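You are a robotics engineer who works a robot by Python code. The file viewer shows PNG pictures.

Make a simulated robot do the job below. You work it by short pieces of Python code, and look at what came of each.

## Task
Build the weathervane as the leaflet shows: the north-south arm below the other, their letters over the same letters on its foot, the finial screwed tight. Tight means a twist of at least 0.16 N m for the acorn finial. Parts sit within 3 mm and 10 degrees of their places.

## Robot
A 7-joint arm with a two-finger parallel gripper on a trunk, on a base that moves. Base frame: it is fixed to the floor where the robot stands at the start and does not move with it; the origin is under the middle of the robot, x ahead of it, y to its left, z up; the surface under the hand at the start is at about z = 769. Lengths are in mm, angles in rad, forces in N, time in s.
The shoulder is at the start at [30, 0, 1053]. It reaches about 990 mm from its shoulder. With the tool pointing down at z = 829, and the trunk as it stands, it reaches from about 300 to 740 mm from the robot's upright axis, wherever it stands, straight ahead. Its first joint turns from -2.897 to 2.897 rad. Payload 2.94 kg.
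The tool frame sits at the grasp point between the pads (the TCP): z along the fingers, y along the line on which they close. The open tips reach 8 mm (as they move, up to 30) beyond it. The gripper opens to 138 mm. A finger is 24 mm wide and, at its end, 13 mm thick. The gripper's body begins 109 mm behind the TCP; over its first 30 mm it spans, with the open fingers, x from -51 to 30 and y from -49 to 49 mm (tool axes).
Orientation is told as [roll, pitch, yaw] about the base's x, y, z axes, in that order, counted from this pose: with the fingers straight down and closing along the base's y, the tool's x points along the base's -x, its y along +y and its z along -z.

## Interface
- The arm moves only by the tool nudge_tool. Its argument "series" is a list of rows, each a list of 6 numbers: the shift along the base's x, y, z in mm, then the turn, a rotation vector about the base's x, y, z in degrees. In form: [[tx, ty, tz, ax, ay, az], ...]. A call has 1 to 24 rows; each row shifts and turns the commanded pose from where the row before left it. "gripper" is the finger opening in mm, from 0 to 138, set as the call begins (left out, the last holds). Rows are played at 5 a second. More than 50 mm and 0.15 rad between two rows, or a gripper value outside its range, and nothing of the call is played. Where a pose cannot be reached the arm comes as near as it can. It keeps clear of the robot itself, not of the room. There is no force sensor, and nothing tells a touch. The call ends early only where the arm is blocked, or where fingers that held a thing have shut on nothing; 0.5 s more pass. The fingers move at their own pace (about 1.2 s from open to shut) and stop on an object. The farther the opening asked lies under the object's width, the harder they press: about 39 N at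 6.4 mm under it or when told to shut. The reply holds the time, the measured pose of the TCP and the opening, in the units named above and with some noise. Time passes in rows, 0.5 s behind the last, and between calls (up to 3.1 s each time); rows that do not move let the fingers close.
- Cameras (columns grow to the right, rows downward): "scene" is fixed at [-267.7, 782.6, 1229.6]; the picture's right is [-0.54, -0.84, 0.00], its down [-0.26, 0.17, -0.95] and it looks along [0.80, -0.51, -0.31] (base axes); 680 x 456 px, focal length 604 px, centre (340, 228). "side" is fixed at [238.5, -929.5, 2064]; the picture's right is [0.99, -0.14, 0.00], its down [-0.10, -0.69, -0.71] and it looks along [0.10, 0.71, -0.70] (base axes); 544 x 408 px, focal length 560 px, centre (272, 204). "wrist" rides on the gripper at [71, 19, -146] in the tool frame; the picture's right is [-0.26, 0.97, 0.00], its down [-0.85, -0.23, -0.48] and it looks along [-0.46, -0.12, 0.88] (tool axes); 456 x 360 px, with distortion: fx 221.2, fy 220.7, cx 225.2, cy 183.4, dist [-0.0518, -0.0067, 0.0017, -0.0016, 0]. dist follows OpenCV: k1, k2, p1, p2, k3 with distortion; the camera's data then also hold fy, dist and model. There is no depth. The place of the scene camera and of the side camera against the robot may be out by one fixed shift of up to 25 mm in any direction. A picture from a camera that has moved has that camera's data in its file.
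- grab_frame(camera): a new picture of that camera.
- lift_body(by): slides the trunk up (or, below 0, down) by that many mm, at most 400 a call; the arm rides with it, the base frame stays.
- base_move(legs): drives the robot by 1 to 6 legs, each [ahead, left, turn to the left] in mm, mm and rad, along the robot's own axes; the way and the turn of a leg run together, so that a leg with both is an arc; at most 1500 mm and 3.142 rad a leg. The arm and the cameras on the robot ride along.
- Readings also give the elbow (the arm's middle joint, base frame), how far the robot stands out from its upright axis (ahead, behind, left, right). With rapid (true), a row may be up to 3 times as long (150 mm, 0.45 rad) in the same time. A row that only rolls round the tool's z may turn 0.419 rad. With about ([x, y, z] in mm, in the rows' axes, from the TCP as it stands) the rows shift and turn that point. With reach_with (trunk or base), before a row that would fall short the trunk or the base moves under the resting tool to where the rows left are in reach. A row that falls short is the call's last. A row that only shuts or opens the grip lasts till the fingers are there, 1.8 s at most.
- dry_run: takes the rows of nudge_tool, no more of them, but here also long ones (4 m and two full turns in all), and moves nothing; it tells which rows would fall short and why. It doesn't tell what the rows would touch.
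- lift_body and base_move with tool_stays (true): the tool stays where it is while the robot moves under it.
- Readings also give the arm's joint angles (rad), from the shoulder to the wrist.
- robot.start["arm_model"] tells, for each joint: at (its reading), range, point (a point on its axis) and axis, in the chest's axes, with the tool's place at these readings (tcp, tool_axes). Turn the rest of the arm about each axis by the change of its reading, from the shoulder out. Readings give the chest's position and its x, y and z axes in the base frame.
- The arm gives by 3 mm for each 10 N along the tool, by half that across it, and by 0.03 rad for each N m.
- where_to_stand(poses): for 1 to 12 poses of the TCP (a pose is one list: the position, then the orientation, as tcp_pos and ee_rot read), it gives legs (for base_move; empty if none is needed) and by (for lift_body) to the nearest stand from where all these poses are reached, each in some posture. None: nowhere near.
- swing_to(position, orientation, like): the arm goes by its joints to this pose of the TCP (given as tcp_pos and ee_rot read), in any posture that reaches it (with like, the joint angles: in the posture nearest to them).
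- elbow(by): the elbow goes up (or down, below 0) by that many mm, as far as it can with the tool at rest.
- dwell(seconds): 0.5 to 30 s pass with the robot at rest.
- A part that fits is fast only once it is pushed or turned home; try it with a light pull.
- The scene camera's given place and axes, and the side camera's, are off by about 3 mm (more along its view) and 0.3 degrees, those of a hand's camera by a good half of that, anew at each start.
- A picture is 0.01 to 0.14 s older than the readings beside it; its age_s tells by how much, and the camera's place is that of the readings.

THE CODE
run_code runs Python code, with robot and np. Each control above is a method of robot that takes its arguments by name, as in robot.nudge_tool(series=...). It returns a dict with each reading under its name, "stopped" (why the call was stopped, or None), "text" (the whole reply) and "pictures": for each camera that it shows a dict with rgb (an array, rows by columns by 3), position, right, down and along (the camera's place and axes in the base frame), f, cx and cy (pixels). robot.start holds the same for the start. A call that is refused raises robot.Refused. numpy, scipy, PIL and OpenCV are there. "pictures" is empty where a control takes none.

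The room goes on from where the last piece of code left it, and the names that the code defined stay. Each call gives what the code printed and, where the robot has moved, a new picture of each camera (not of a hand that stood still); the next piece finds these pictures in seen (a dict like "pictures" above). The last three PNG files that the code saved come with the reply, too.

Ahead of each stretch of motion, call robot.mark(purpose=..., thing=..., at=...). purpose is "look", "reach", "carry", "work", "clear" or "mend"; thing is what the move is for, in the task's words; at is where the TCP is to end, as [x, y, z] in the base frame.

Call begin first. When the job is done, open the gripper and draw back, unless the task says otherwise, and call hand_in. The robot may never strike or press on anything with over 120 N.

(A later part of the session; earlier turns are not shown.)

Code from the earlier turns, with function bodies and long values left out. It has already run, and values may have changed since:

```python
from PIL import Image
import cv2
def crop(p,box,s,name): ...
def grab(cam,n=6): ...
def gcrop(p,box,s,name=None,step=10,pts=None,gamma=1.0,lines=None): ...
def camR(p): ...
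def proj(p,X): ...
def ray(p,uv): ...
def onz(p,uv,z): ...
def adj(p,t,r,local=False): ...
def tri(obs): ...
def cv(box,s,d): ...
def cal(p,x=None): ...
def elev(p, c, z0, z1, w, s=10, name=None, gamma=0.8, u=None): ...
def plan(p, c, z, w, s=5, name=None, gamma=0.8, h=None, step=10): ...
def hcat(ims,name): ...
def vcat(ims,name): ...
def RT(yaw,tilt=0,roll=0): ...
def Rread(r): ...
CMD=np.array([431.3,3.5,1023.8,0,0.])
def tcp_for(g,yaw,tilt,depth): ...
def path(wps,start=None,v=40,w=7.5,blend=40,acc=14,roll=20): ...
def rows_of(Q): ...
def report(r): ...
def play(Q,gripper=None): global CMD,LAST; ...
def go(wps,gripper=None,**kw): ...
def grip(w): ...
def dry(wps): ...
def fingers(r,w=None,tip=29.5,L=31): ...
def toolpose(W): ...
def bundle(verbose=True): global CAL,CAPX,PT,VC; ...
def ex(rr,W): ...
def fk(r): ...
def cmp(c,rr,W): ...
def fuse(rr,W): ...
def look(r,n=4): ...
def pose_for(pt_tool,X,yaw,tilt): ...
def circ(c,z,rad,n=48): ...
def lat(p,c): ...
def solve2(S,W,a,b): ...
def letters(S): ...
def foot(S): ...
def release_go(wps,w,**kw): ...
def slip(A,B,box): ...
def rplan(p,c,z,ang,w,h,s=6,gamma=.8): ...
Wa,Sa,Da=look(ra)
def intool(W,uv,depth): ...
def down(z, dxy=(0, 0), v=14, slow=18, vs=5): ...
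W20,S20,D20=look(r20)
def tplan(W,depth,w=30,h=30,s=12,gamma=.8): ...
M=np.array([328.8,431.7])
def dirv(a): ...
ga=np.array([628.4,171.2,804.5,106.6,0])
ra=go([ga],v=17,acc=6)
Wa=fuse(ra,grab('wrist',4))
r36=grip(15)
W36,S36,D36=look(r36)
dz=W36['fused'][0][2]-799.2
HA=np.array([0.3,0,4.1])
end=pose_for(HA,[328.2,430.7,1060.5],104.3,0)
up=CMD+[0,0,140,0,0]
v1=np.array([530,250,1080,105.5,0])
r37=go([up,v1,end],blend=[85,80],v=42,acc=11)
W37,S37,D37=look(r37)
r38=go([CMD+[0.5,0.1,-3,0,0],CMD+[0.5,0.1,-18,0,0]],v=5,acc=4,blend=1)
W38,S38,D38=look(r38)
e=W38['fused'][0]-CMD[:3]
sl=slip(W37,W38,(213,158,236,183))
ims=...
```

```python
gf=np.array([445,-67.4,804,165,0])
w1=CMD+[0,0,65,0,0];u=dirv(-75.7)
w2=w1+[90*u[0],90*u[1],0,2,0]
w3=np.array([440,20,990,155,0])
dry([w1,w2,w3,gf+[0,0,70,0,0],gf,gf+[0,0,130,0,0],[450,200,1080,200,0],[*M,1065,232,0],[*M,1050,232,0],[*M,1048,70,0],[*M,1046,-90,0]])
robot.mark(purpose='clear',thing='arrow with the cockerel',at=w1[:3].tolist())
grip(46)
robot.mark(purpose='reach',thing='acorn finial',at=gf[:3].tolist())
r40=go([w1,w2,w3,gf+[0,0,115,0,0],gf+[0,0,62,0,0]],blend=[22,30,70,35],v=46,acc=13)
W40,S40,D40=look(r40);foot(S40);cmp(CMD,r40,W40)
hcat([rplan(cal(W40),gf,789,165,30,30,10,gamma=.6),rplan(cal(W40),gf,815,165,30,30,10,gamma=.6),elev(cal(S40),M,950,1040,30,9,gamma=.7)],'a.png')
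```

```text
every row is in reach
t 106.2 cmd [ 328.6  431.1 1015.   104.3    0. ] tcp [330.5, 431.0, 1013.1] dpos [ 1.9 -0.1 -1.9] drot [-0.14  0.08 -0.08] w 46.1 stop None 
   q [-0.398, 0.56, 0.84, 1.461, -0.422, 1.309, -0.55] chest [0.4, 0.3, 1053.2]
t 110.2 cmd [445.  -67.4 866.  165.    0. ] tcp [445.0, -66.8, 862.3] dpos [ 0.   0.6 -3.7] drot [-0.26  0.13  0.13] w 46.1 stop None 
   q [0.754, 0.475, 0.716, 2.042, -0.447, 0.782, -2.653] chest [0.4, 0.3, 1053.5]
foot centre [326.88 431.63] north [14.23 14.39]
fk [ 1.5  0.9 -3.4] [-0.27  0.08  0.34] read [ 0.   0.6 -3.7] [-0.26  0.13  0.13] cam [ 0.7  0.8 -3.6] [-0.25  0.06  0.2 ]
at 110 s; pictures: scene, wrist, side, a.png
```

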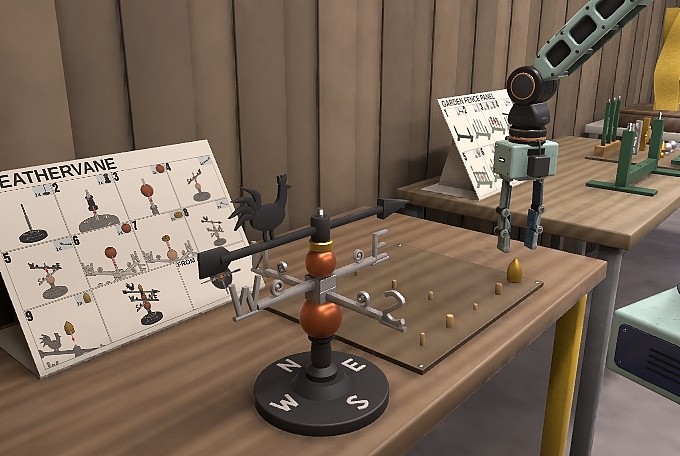

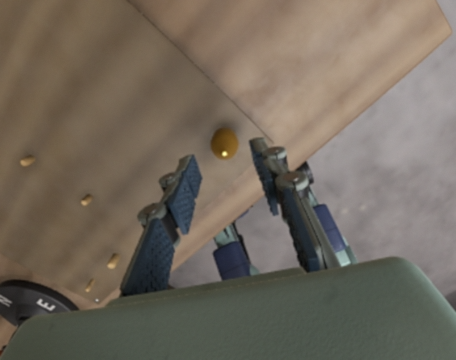

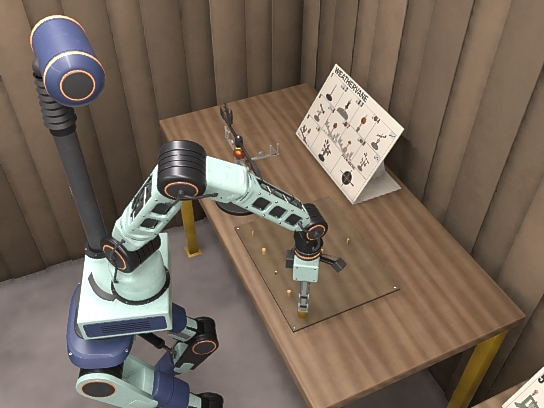

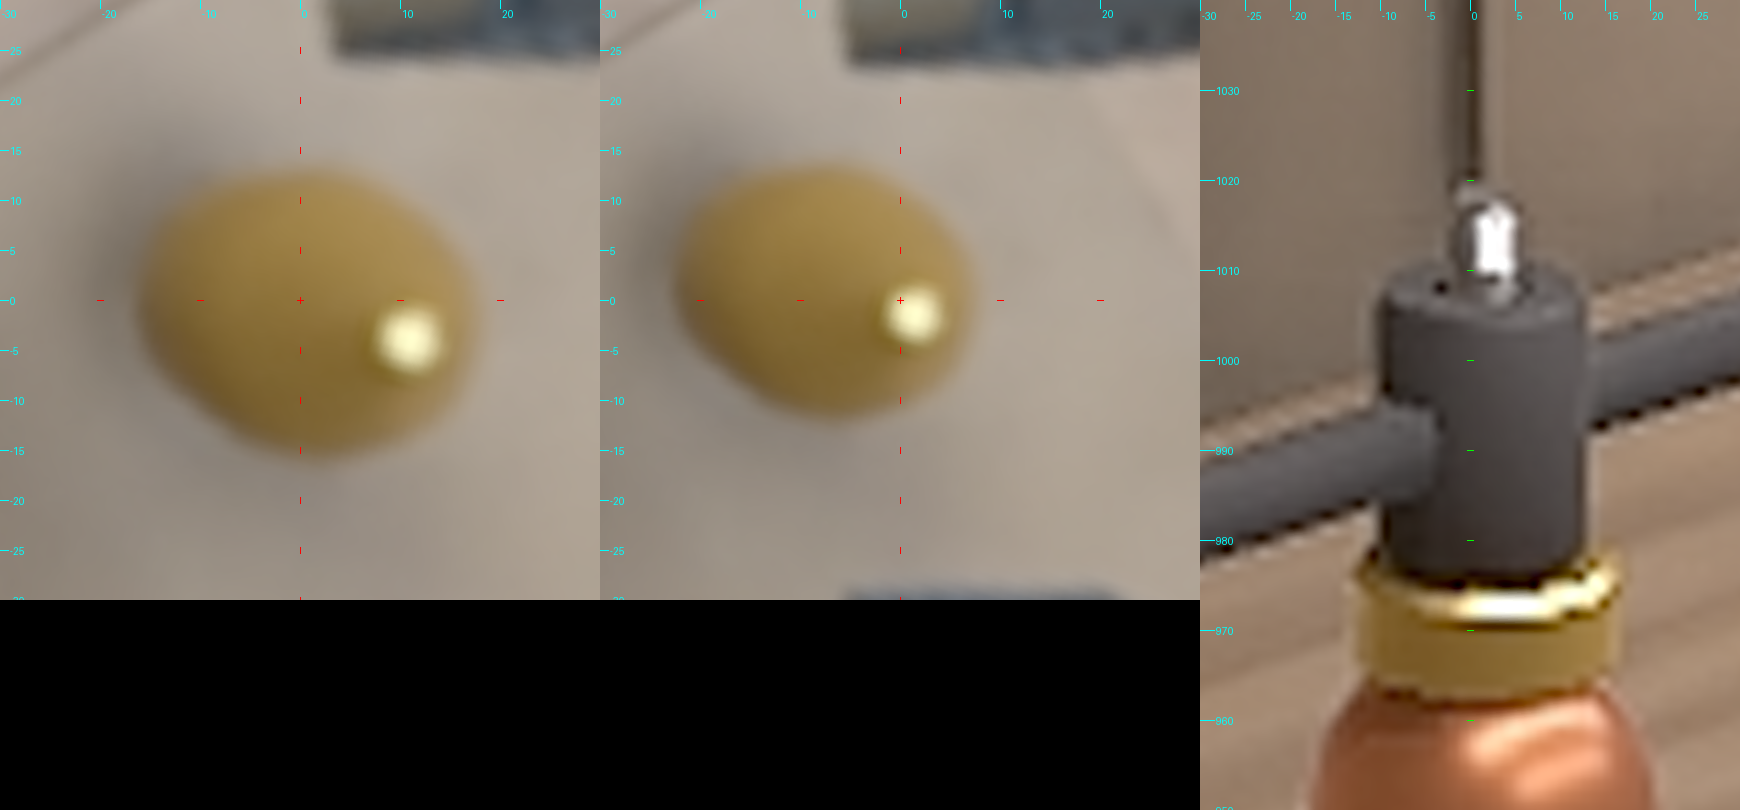

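```python
gf=np.array([443.7,-66.1,804.8,165,0])
ra=go([gf],v=17,acc=6);Wa=fuse(ra,grab('wrist',4));cmp(CMD,ra,Wa)
r41=grip(21)
W41,S41,D41=look(r41);cmp(CMD,r41,W41)
dz=W41['fused'][0][2]-789;print(dz)
vcat([Image.fromarray(np.hstack([np.array(tplan(W,d,28,22,12,gamma=.6)) for d in (dz,dz-26)])) for W in (Wa,W41)],'a.png')
```

```text
t 112.0 cmd [443.7 -66.1 804.8 165.    0. ] tcp [444.0, -65.9, 802.1] dpos [ 0.3  0.2 -2.7] drot [-0.26  0.13  0.01] w 46.1 stop None 
   q [0.665, 0.592, 0.613, 2.073, -0.569, 0.648, -2.546] chest [0.4, 0.3, 1053.5]
fk [ 1.1  1.2 -2.7] [-0.24  0.14  0.11] read [ 0.3  0.2 -2.7] [-0.26  0.13  0.01] cam [ 0.8  0.8 -2.7] [-0.24  0.11  0.07]
t 113.2 cmd [443.7 -66.1 804.8 165.    0. ] tcp [445.2, -65.5, 803.8] dpos [ 1.5  0.6 -1. ] drot [-0.29  0.02  0.13] w 29.1 stop None 
   q [0.667, 0.59, 0.614, 2.073, -0.567, 0.649, -2.548] chest [0.4, 0.3, 1053.5]
fk [ 1.1  0.7 -1.8] [-0.24  0.11  0.06] read [ 1.5  0.6 -1. ] [-0.29  0.02  0.13] cam [ 1.   1.  -1.4] [-0.25  0.    0.1 ]
14.393458709160313
at 113 s; pictures: scene, wrist, side, a.png
```

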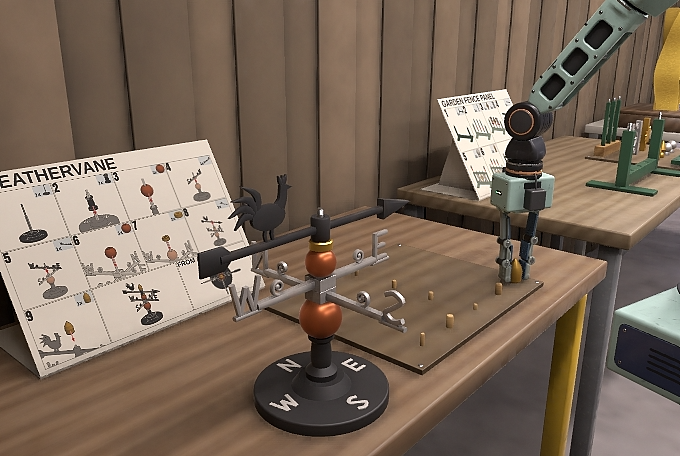

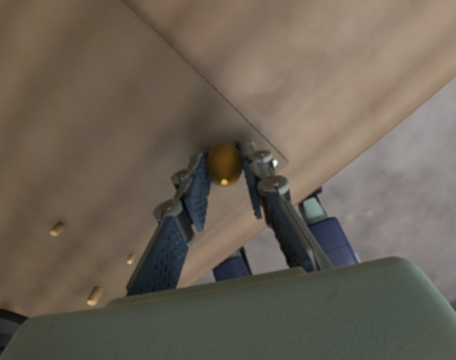

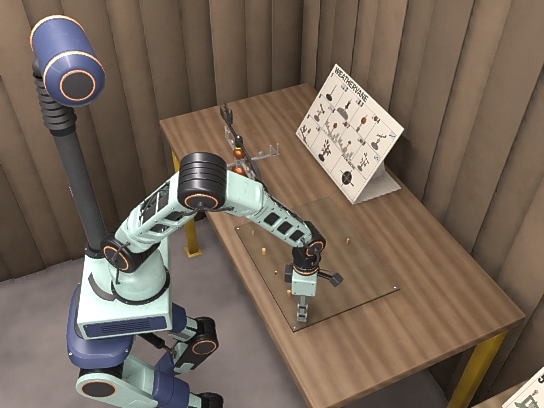

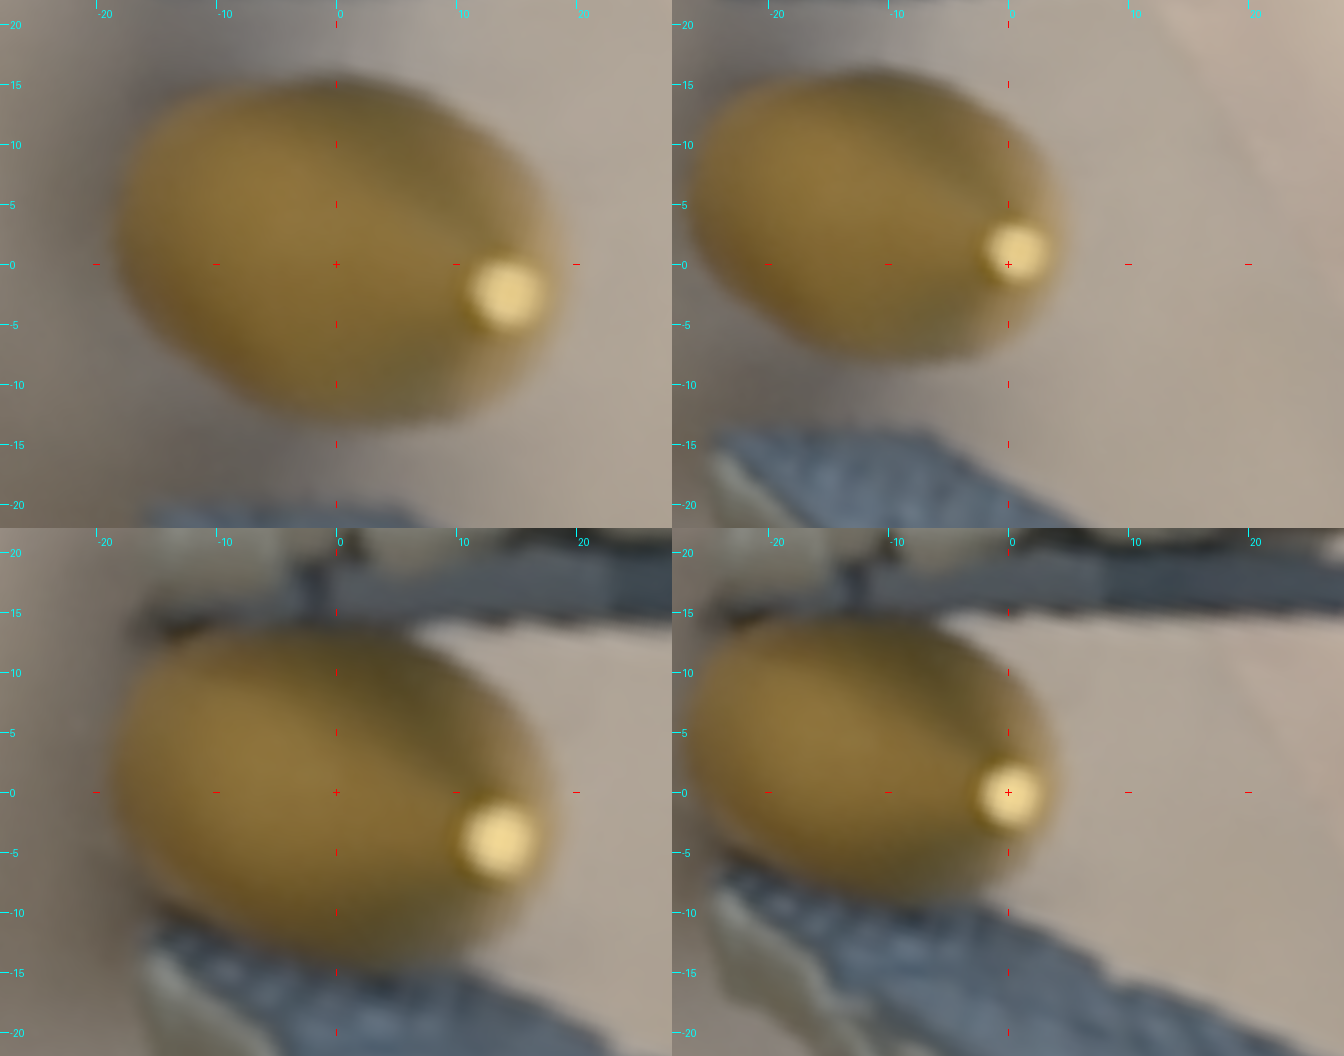

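```python
end=np.array([328.4,430.8,1063.5,232,0])
robot.mark(purpose='carry',thing='acorn finial',at=[328.4,430.8,1050])
up=CMD+[0,0,120,0,0]
v1=np.array([430,200,1080,200,0])
r42=go([up,v1,end],blend=[80,90],v=46,acc=12)
W42,S42,D42=look(r42);cmp(CMD,r42,W42)
hcat([elev(cal(S42),M,970,1090,35,8,gamma=.6),elev(cal(W42),M,940,1090,30,6,gamma=.6),tplan(W42,-11.6,30,25,10,gamma=.55)],'a.png')
rplan(cal(W42),M,1008,14.3,35,35,10,gamma=.55).save('b.png')
```

```text
t 117.3 cmd [ 328.4  430.8 1063.5  232.     0. ] tcp [330.0, 432.0, 1062.4] dpos [ 1.6  1.2 -1.1] drot [-0.33  0.04 -0.06] w 29.1 stop None 
   q [-0.297, 0.625, 1.087, 1.353, -0.546, 1.485, -2.698] chest [0.5, 0.4, 1053.5]
fk [ 1.4  1.4 -2. ] [-0.26  0.11 -0.19] read [ 1.6  1.2 -1.1] [-0.33  0.04 -0.06] cam [ 1.3  1.1 -1.6] [-0.28  0.06 -0.2 ]
at 117 s; pictures: scene, wrist, side, a.png, b.png
```

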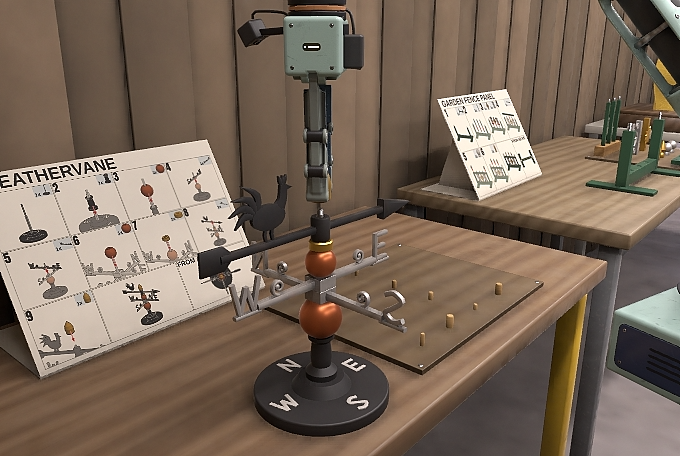

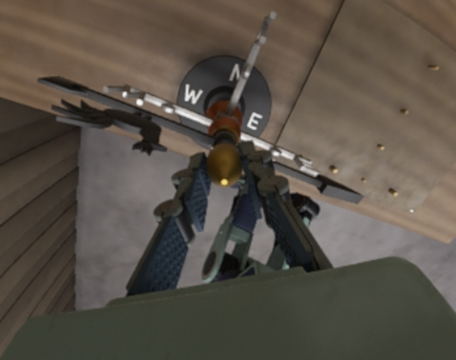

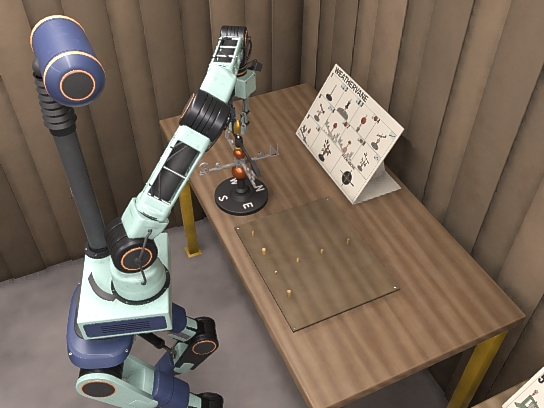

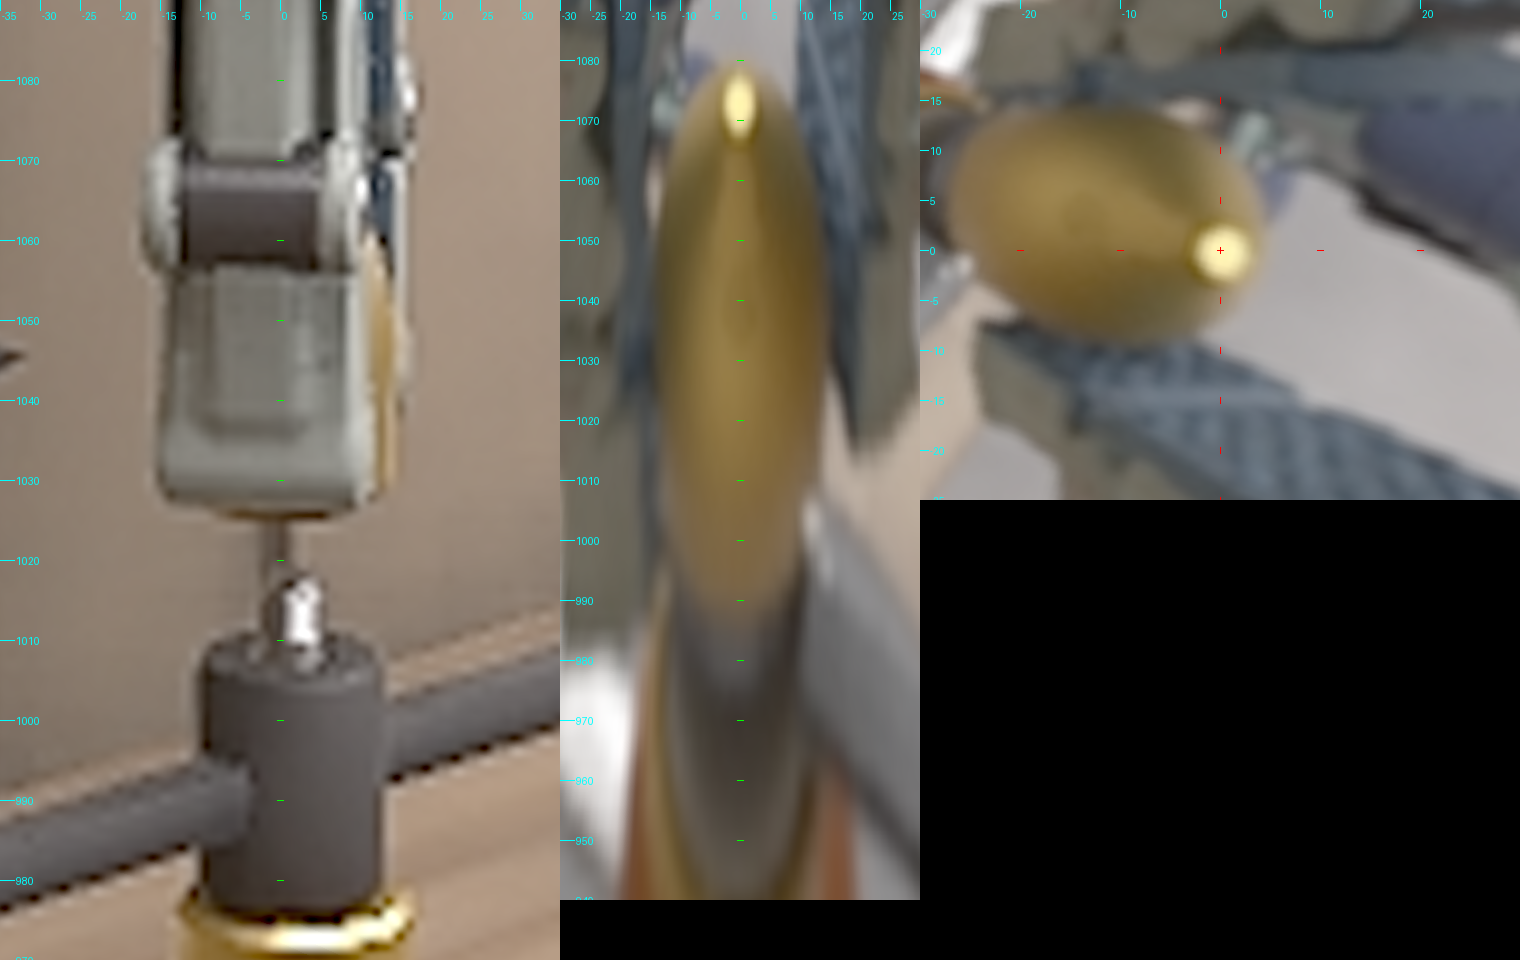

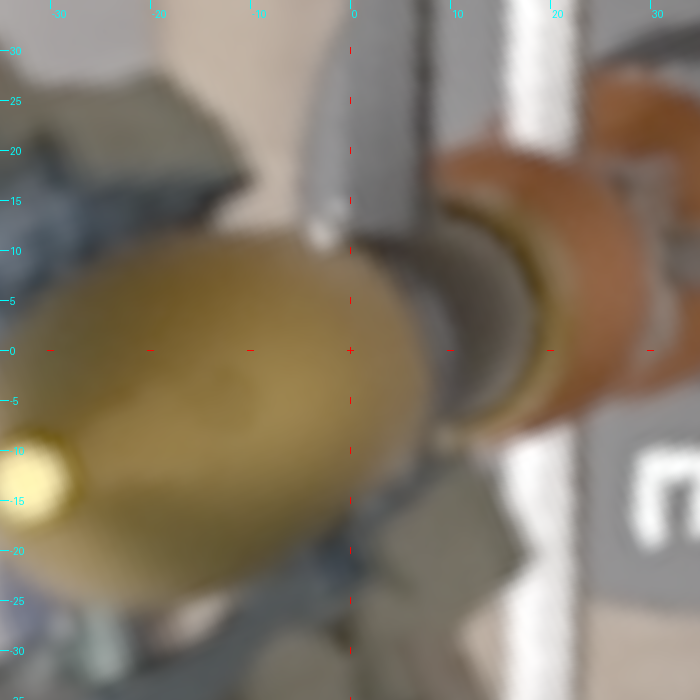

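```python
r43=go([CMD+[-0.1,-0.5,-3,0,0],CMD+[-0.1,-0.5,-14,0,0]],v=4,acc=3,blend=1)
W43,S43,D43=look(r43);cmp(CMD,r43,W43);foot(S43)
hcat([elev(cal(S42),M,970,1090,30,8,gamma=.6),elev(cal(S43),M,970,1090,30,8,gamma=.6),tplan(W43,-11.6,30,25,10,gamma=.55)],'a.png')
print(r43['text'])
```

```text
t 118.4 cmd [ 328.3  430.3 1049.5  232.     0. ] tcp [328.9, 431.2, 1051.2] dpos [0.6 0.9 1.7] drot [-0.01  0.08  0.4 ] w 29.1 stop None 
   q [-0.29, 0.628, 1.086, 1.384, -0.552, 1.454, -2.698] chest [0.1, -0.0, 1053.7]
fk [0.4 1.4 1.5] [-0.14 -0.03  0.32] read [0.6 0.9 1.7] [-0.01  0.08  0.4 ] cam [-0.1  1.1  1.4] [-0.06  0.02  0.29]
foot centre [326.88 431.6 ] north [14.18 14.4 ]
time: 118.4
tcp_pos: [328.9, 431.2, 1051.2]
ee_rot: [-0.001, -0.001, -2.227]
width: 29.1
joint angles: [-0.29, 0.628, 1.086, 1.384, -0.552, 1.454, -2.698]
elbow: [234.2, 92.6, 1337.3]
joints allow a turn about the tool's z of: [6.109, -0.524]
trunk travel left (down, up): [-274.0, 180.0]
robot x, y, heading: [-2.1, -1.4, -0.003]
stands out: [411.0, 283.0, 498.0, 283.0]
chest position: [0.1, -0.0, 1053.7]
chest axes: [[1.0, 0.0, 0.0004], [0.0, 1.0, 0.0004], [-0.0004, -0.0004, 1.0]]
at 118 s; pictures: scene, wrist, side, a.png
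```

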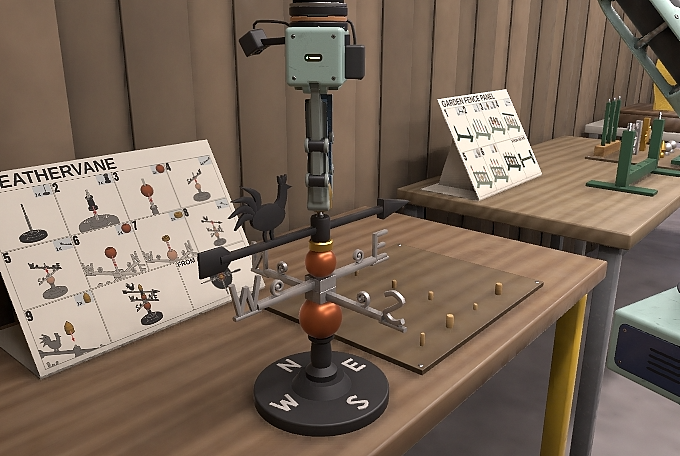

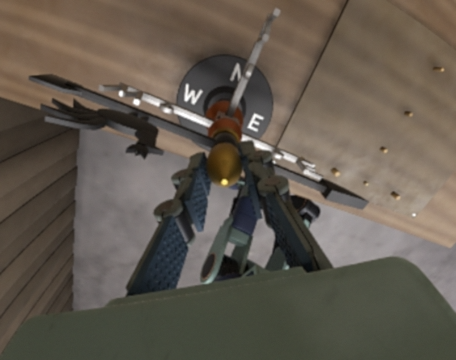

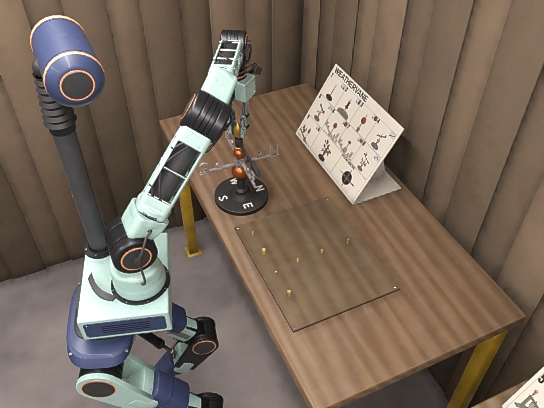

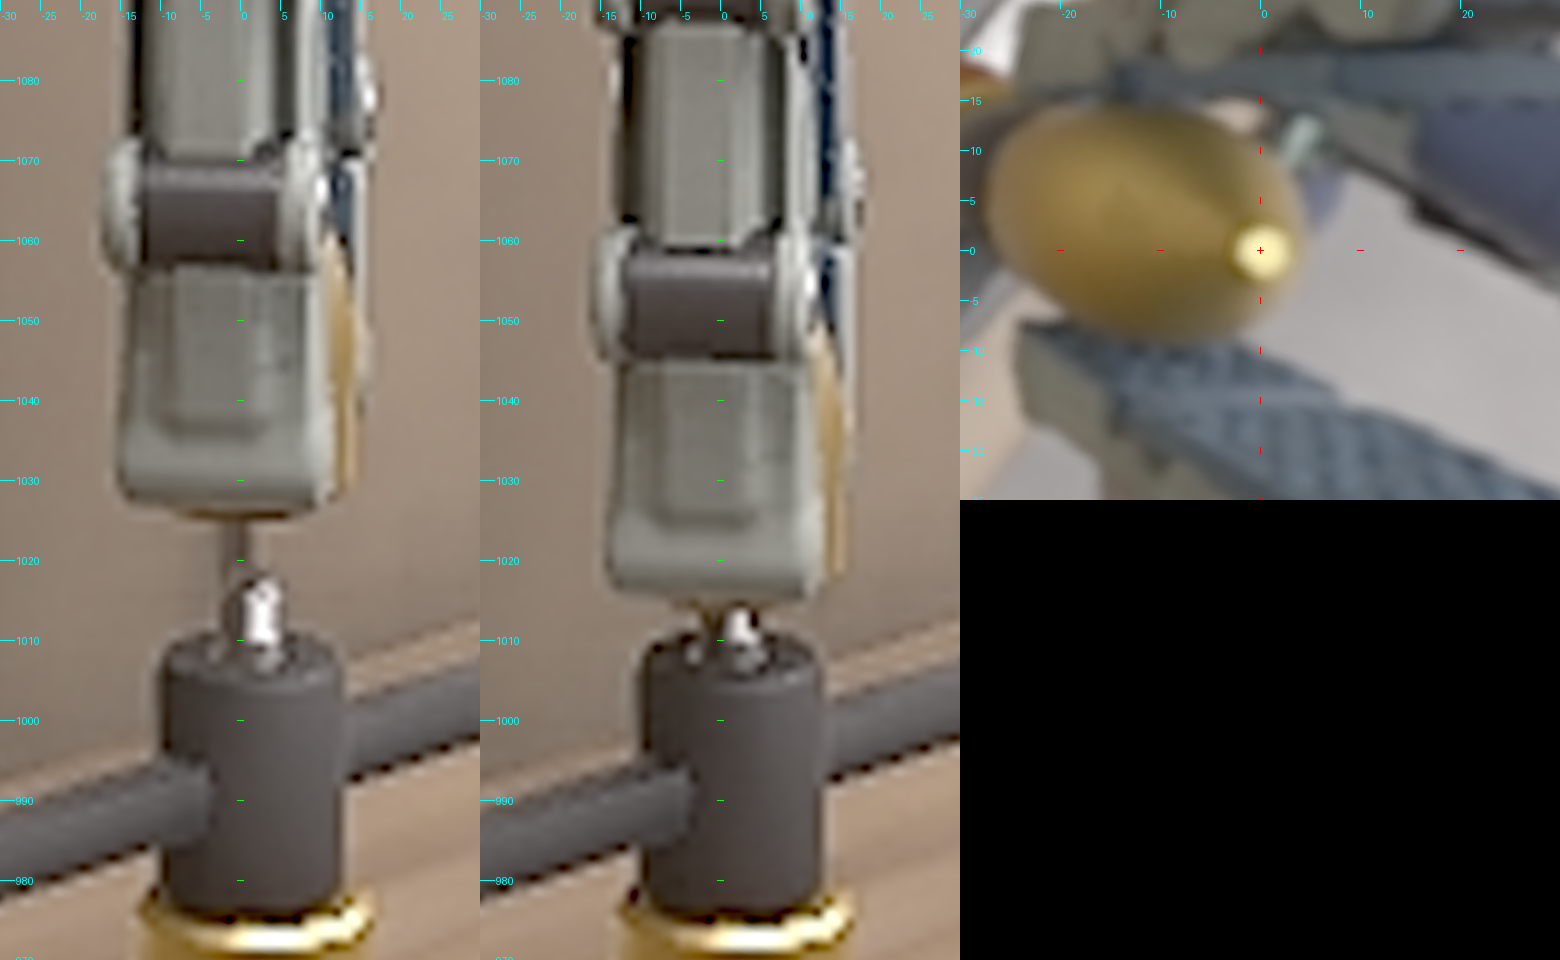

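```python
def turn(deg,step=18,dz=0,gripper=None,acc=8):
    n=1
    while True:
        k=np.arange(n);st=np.minimum(step,acc*np.minimum(k+1,n-k))
        if st.sum()>=abs(deg): break
        n+=1
    c=np.cumsum(st)/st.sum()*deg;a=CMD.copy()
    return play(np.vstack([a]+[a+[0,0,dz,x,0] for x in c]),gripper)
robot.mark(purpose='work',thing='acorn finial',at=[328.3,430.3,1043])
r44=turn(-180,dz=-0.5)
W44,S44,D44=look(r44);cmp(CMD,r44,W44);foot(S44)
hcat([elev(cal(S43),M,970,1090,30,8,gamma=.6),elev(cal(S44),M,970,1090,30,8,gamma=.6),tplan(W44,-11.6,30,25,10,gamma=.55)],'a.png')
```

```text
t 121.3 cmd [ 328.3  430.3 1049.    52.     0. ] tcp [329.1, 431.7, 1049.4] dpos [0.8 1.4 0.4] drot [ 0.28 -0.29 -0.09] w 29.1 stop None 
   q [-0.667, 0.438, 0.428, 1.395, -0.183, 1.342, 0.192] chest [0.2, 0.1, 1053.5]
fk [0.1 1.9 0.6] [ 0.23 -0.22  0.01] read [0.8 1.4 0.4] [ 0.28 -0.29 -0.09] cam [0.5 1.7 0.6] [ 0.25 -0.26 -0.07]
foot centre [326.89 431.55] north [14.18 14.45]
at 121 s; pictures: scene, wrist, side, a.png
```

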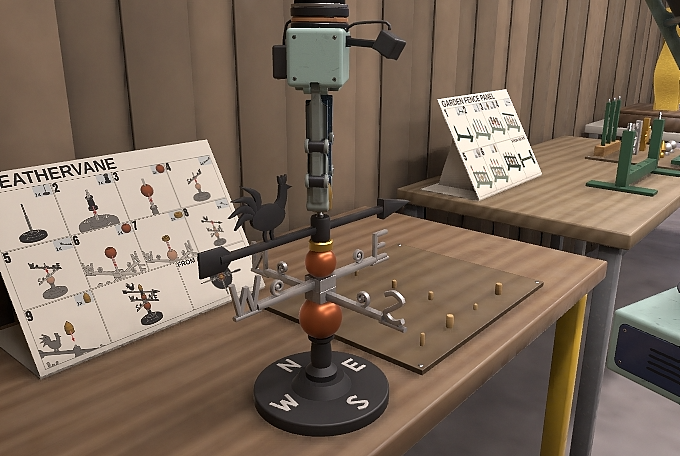

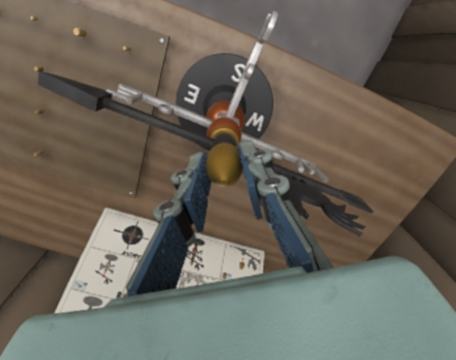

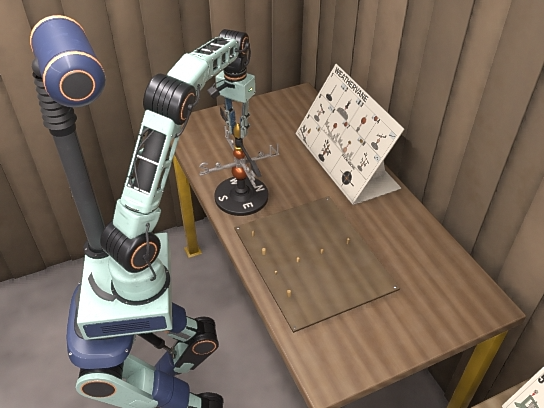

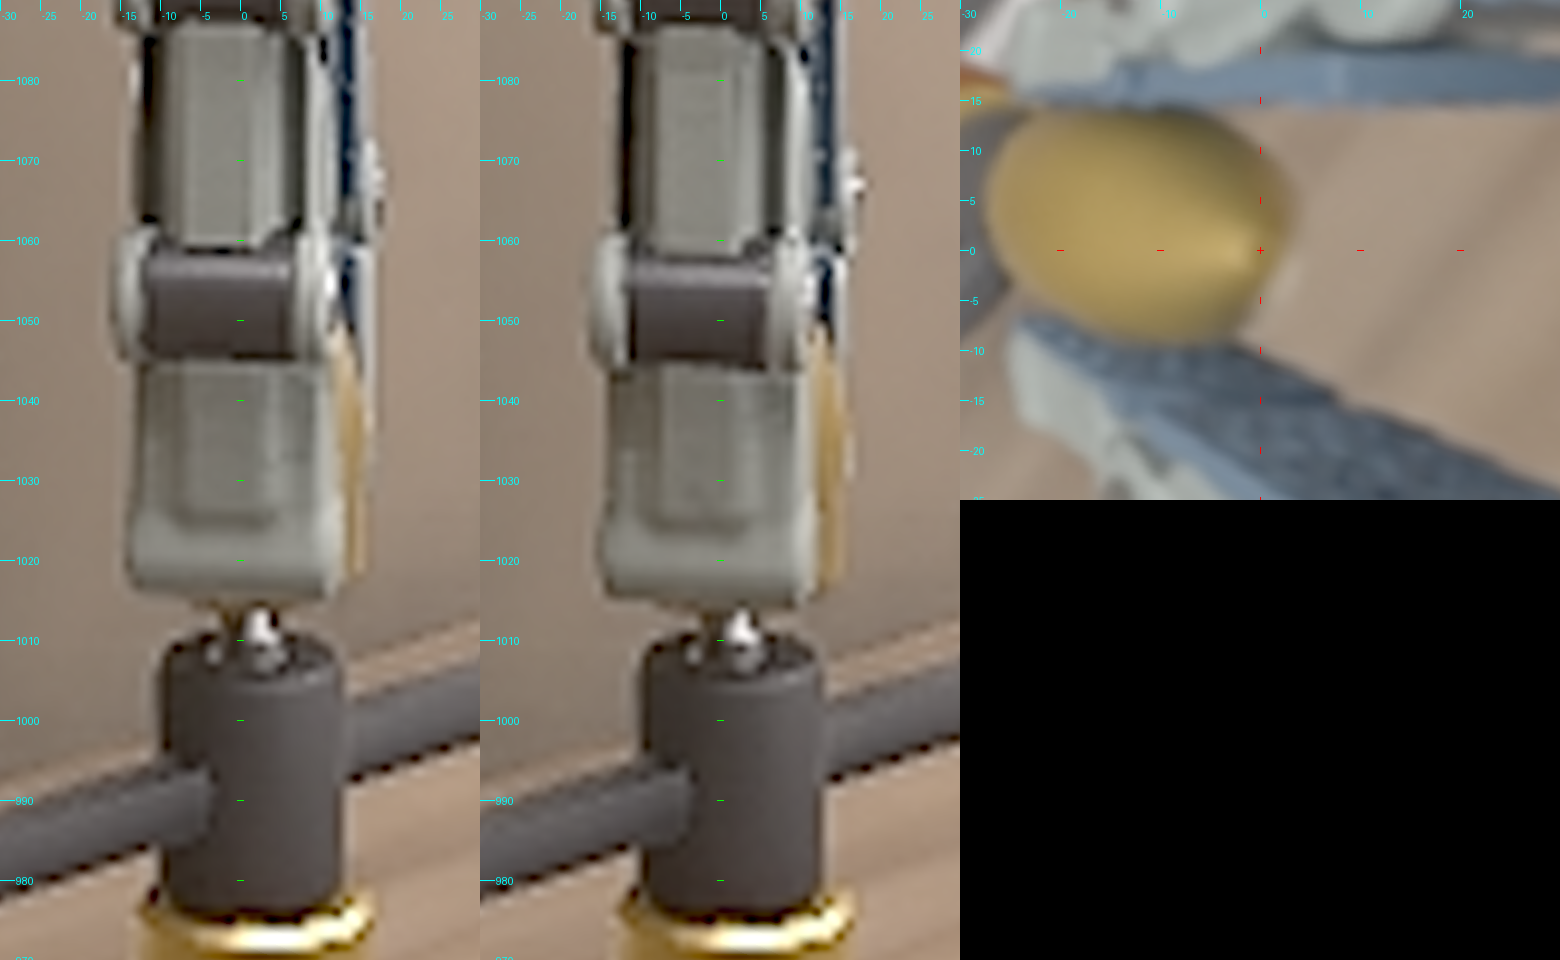

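```python
print(r44["joints allow a turn about the tool's z of"])
r45=turn(-160,dz=-0.8)
W45,S45,D45=look(r45);cmp(CMD,r45,W45);foot(S45);print(r45.get("joints allow a turn about the tool's z of"))
r46=go([CMD+[0,0,4.5,0,0]],v=3,acc=3)
W46,S46,D46=look(r46);cmp(CMD,r46,W46);foot(S46)
def shift(A,B,box):
    a=A['rgb'].mean(2)[box[1]:box[3],box[0]:box[2]].astype(np.float32);b=B['rgb'].mean(2).astype(np.float32)
    w=np.float32([[1,0,box[0]],[0,1,box[1]]])
    cc,w=cv2.findTransformECC(a,b,w,cv2.MOTION_TRANSLATION,(3,100,1e-6),None,3);return (w[:,2]-box[:2]).round(2),round(cc,3)
print('hand shift px',shift(S45,S46,(295,30,350,80)),shift(S45,S46,(300,170,345,205)),'stack',shift(S45,S46,(300,240,345,340)))
hcat([elev(cal(S45),M,970,1090,35,8,gamma=.6),elev(cal(S46),M,970,1090,35,8,gamma=.6)],'a.png')
```

```text
[2.967, -3.665]
t 123.8 cmd [ 328.3  430.3 1048.2 -108.     0. ] tcp [328.3, 431.3, 1049.9] dpos [0.  1.  1.7] drot [ 0.07 -0.14  0.17] w 29.1 stop None 
   q [-1.014, 0.414, -0.066, 1.393, 0.024, 1.332, 2.827] chest [0.1, -0.0, 1053.5]
fk [0.7 1.6 0.8] [ 0.05 -0.27  0.34] read [0.  1.  1.7] [ 0.07 -0.14  0.17] cam [-0.   1.   1.4] [ 0.14 -0.2   0.24]
foot centre [326.93 431.6 ] north [14.2  14.51]
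[0.175, -6.283]
t 124.6 cmd [ 328.3  430.3 1052.7 -108.     0. ] tcp [328.3, 431.3, 1049.9] dpos [ 0.   1.  -2.8] drot [ 0.18 -0.18  0.11] w 29.1 stop None 
   q [-1.012, 0.408, -0.066, 1.398, 0.026, 1.332, 2.827] chest [0.5, 0.8, 1053.4]
fk [ 0.6  0.8 -2.4] [ 0.18 -0.2   0.19] read [ 0.   1.  -2.8] [ 0.18 -0.18  0.11] cam [-0.   0.7 -2.5] [ 0.22 -0.17  0.14]
foot centre [326.93 431.59] north [14.2  14.52]
hand shift px (array([ 0.3 , -0.07]), 0.991) (array([-0.09, -0.06]), 0.994) stack (array([0.  , 0.01]), 0.999)
at 125 s; pictures: scene, wrist, side, a.png
```

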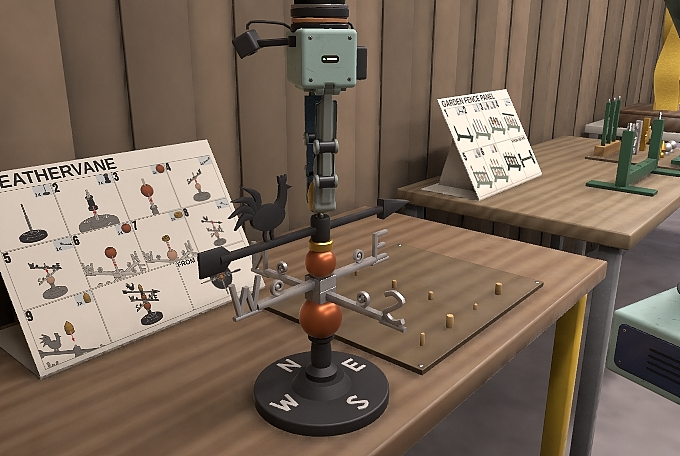

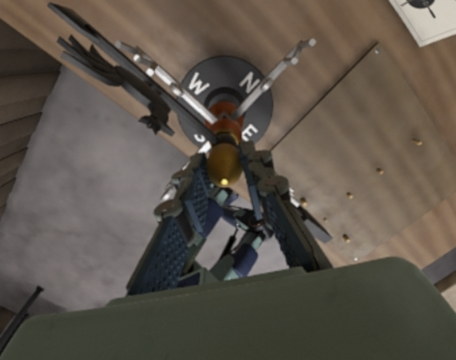

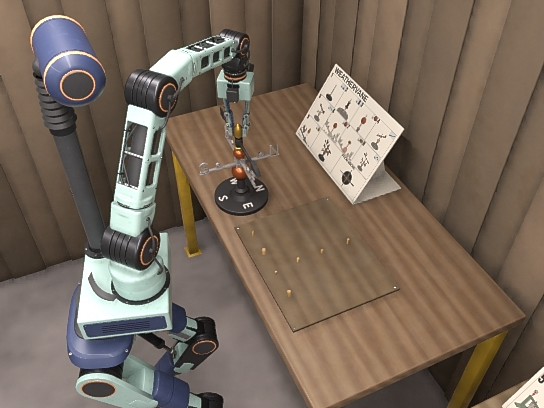

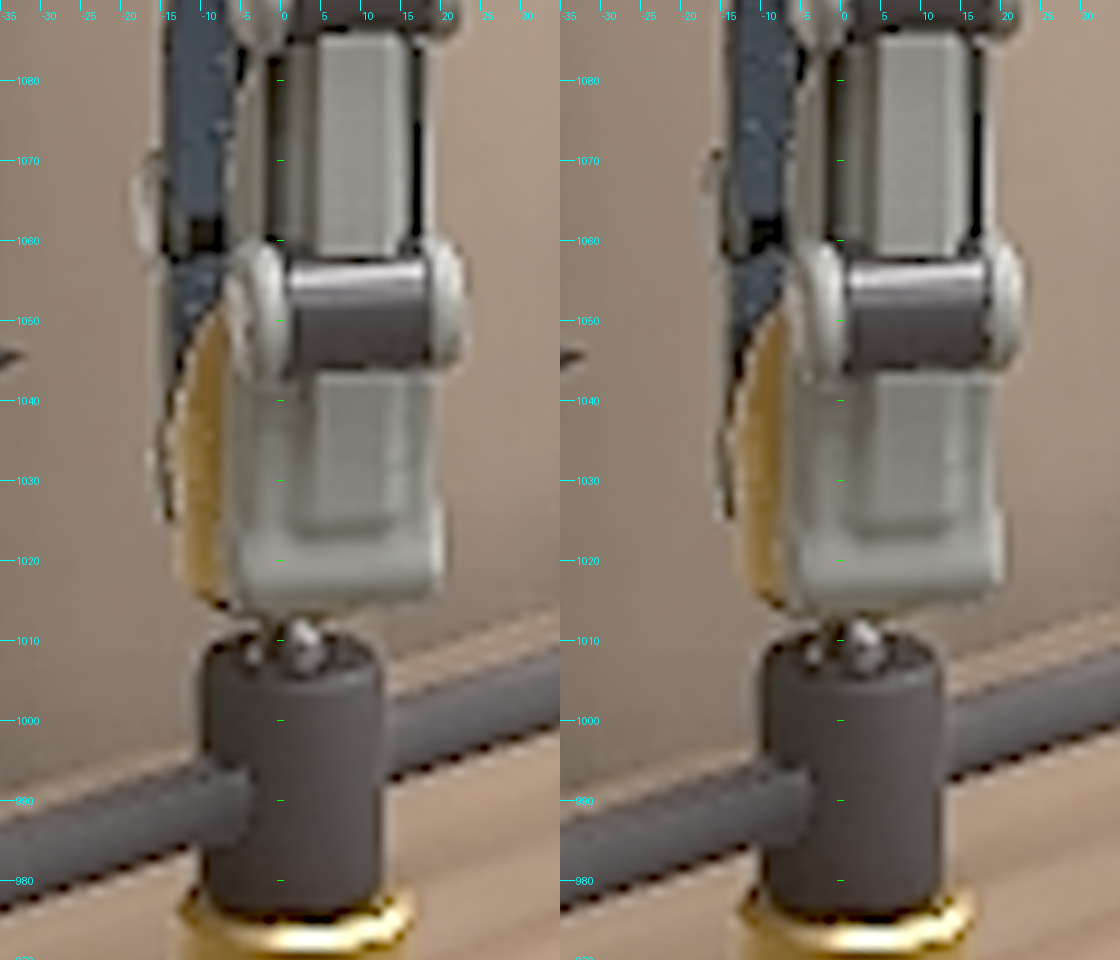

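```python
robot.mark(purpose='work',thing='acorn finial',at=[328.3,430.3,1047])
grip(37)
ra=turn(356,step=23,dz=-2.2,acc=10)
Wa,Sa,Da=look(ra);cmp(CMD,ra,Wa);print(ra.get("joints allow a turn about the tool's z of"))
print('arrow',shift(S46,Sa,(225,170,295,245)))
hcat([elev(cal(S46),M,970,1090,35,8,gamma=.6),elev(cal(Sa),M,970,1090,35,8,gamma=.6),tplan(Wa,-11.6,30,25,10,gamma=.55)],'a.png')
```

```text
t 125.3 cmd [ 328.3  430.3 1052.7 -108.     0. ] tcp [329.5, 430.1, 1050.4] dpos [ 1.2 -0.2 -2.3] drot [ 0.17 -0.23  0.11] w 36.4 stop None 
   q [-1.012, 0.407, -0.068, 1.396, 0.026, 1.335, 2.826] chest [0.4, 0.3, 1053.5]
Traceback (most recent call last):
  File "code55", line 4, in <module>
    ra=turn(356,step=23,dz=-2.2,acc=10)
  File "code53", line 9, in turn
    return play(np.vstack([a]+[a+[0,0,dz,x,0] for x in c]),gripper)
  File "code7", line 39, in play
    r=robot.nudge_tool(series=rows[i:i+24],**kw);LAST=r;CMD=Q[min(i+24,len(rows))].copy();LOG.append((CMD.copy(),r))
Refused: row 1 steps farther than a row can; nothing moved
at 125 s; pictures: scene, wrist, side
```

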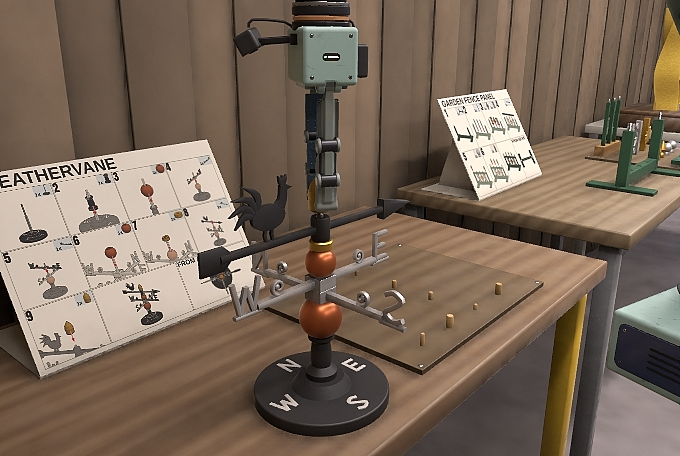

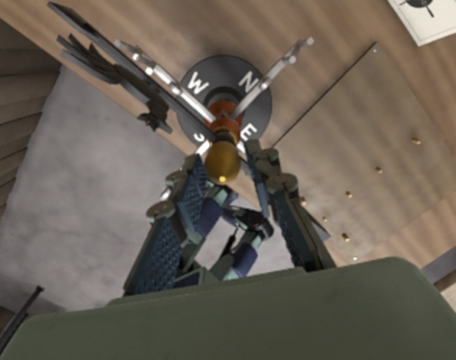

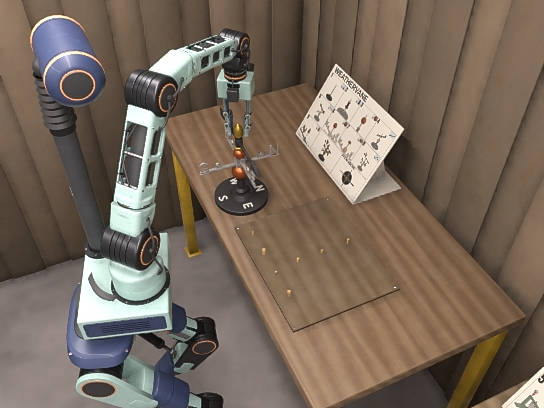

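```python
r47=LAST;W47,S47,D47=look(r47);cmp(CMD,r47,W47)
print(shift(S46,S47,(295,30,350,80)))
hcat([elev(cal(S46),M,970,1090,35,8,gamma=.6),elev(cal(S47),M,970,1090,35,8,gamma=.6)],'a.png')
hcat([tplan(W46,-11.6,30,25,10,gamma=.55),tplan(W47,-11.0,30,25,10,gamma=.55)],'b.png')
```

```text
fk [ 1.2 -0.4 -1. ] [ 0.15 -0.23  0.15] read [ 1.2 -0.2 -2.3] [ 0.17 -0.23  0.11] cam [ 0.8 -0.5 -1.3] [ 0.18 -0.23  0.11]
(array([ 1.27, -2.06]), 0.992)
at 125 s; pictures: a.png, b.png
```

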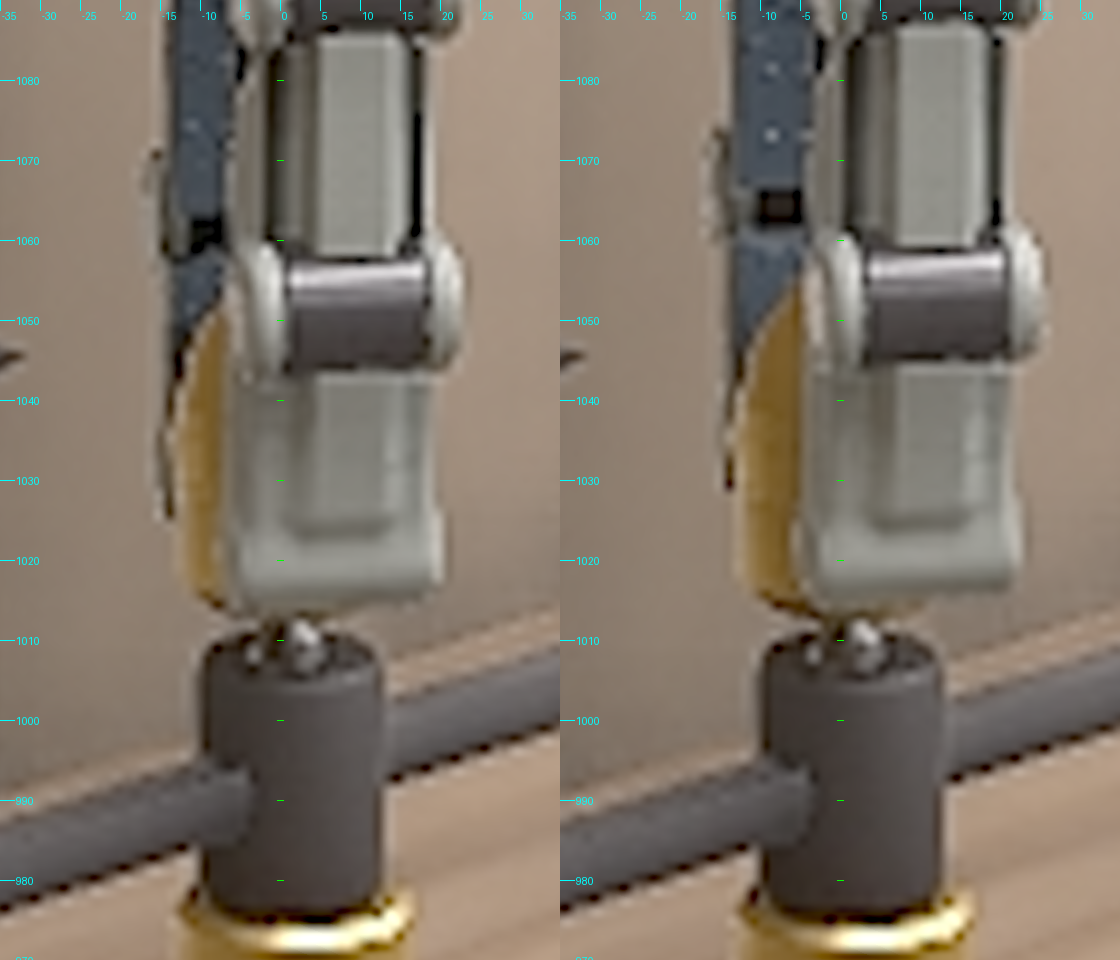

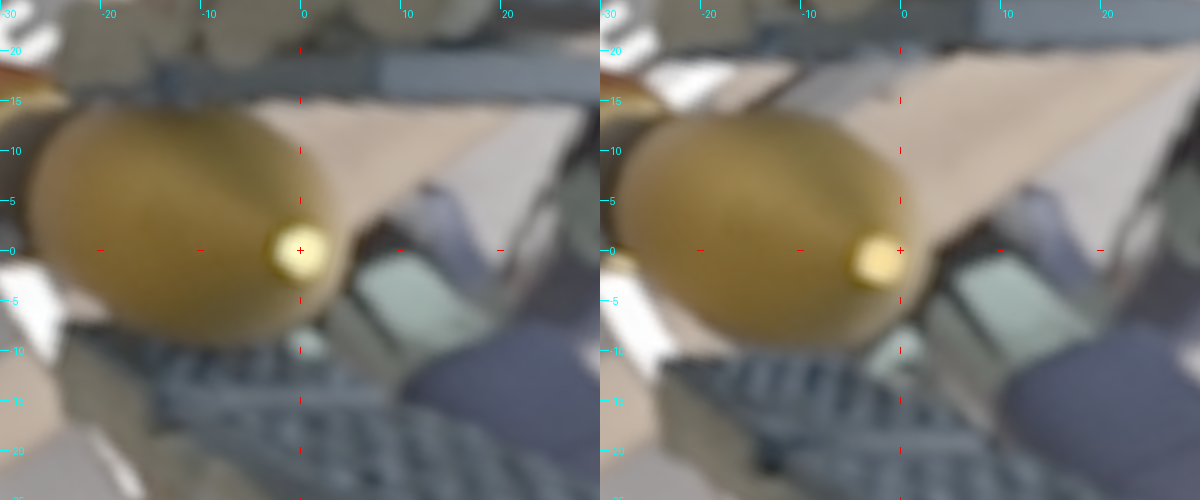

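```python
def turn(deg,step=23,d=(0,0,0),gripper=None,acc=8.4):
    n=1
    while True:
        k=np.arange(n);st=np.minimum(step,acc*np.minimum(k+1,n-k))
        if st.sum()>=abs(deg): break
        n+=1
    c=np.cumsum(st)/st.sum()*deg;a=CMD.copy()
    return play(np.vstack([a]+[a+[*d,x,0] for x in c]),gripper)
ra=turn(356,d=(-0.3,0.9,-2.2))
Wa,Sa,Da=look(ra);cmp(CMD,ra,Wa);print(ra.get("joints allow a turn about the tool's z of"))
print('arrow',shift(S46,Sa,(225,170,295,245)))
hcat([elev(cal(S46),M,970,1090,35,8,gamma=.6),elev(cal(Sa),M,970,1090,35,8,gamma=.6),tplan(Wa,-11.6,30,25,10,gamma=.55)],'a.png')
```

```text
t 129.3 cmd [ 328.   431.2 1050.5  248.     0. ] tcp [329.5, 431.2, 1050.9] dpos [1.5 0.  0.4] drot [ 0.12 -0.17  0.16] w 36.4 stop None 
   q [-0.26, 0.658, 1.154, 1.389, -0.599, 1.466, -2.943] chest [-0.3, -0.9, 1052.2]
fk [ 0.2  0.4 -1. ] [ 0.21 -0.17  0.21] read [1.5 0.  0.4] [ 0.12 -0.17  0.16] cam [ 0.6  0.4 -0.7] [ 0.19 -0.15  0.11]
[6.283, -0.349]
arrow (array([ 0.02, -0.01]), 0.999)
at 129 s; pictures: scene, wrist, side, a.png
```

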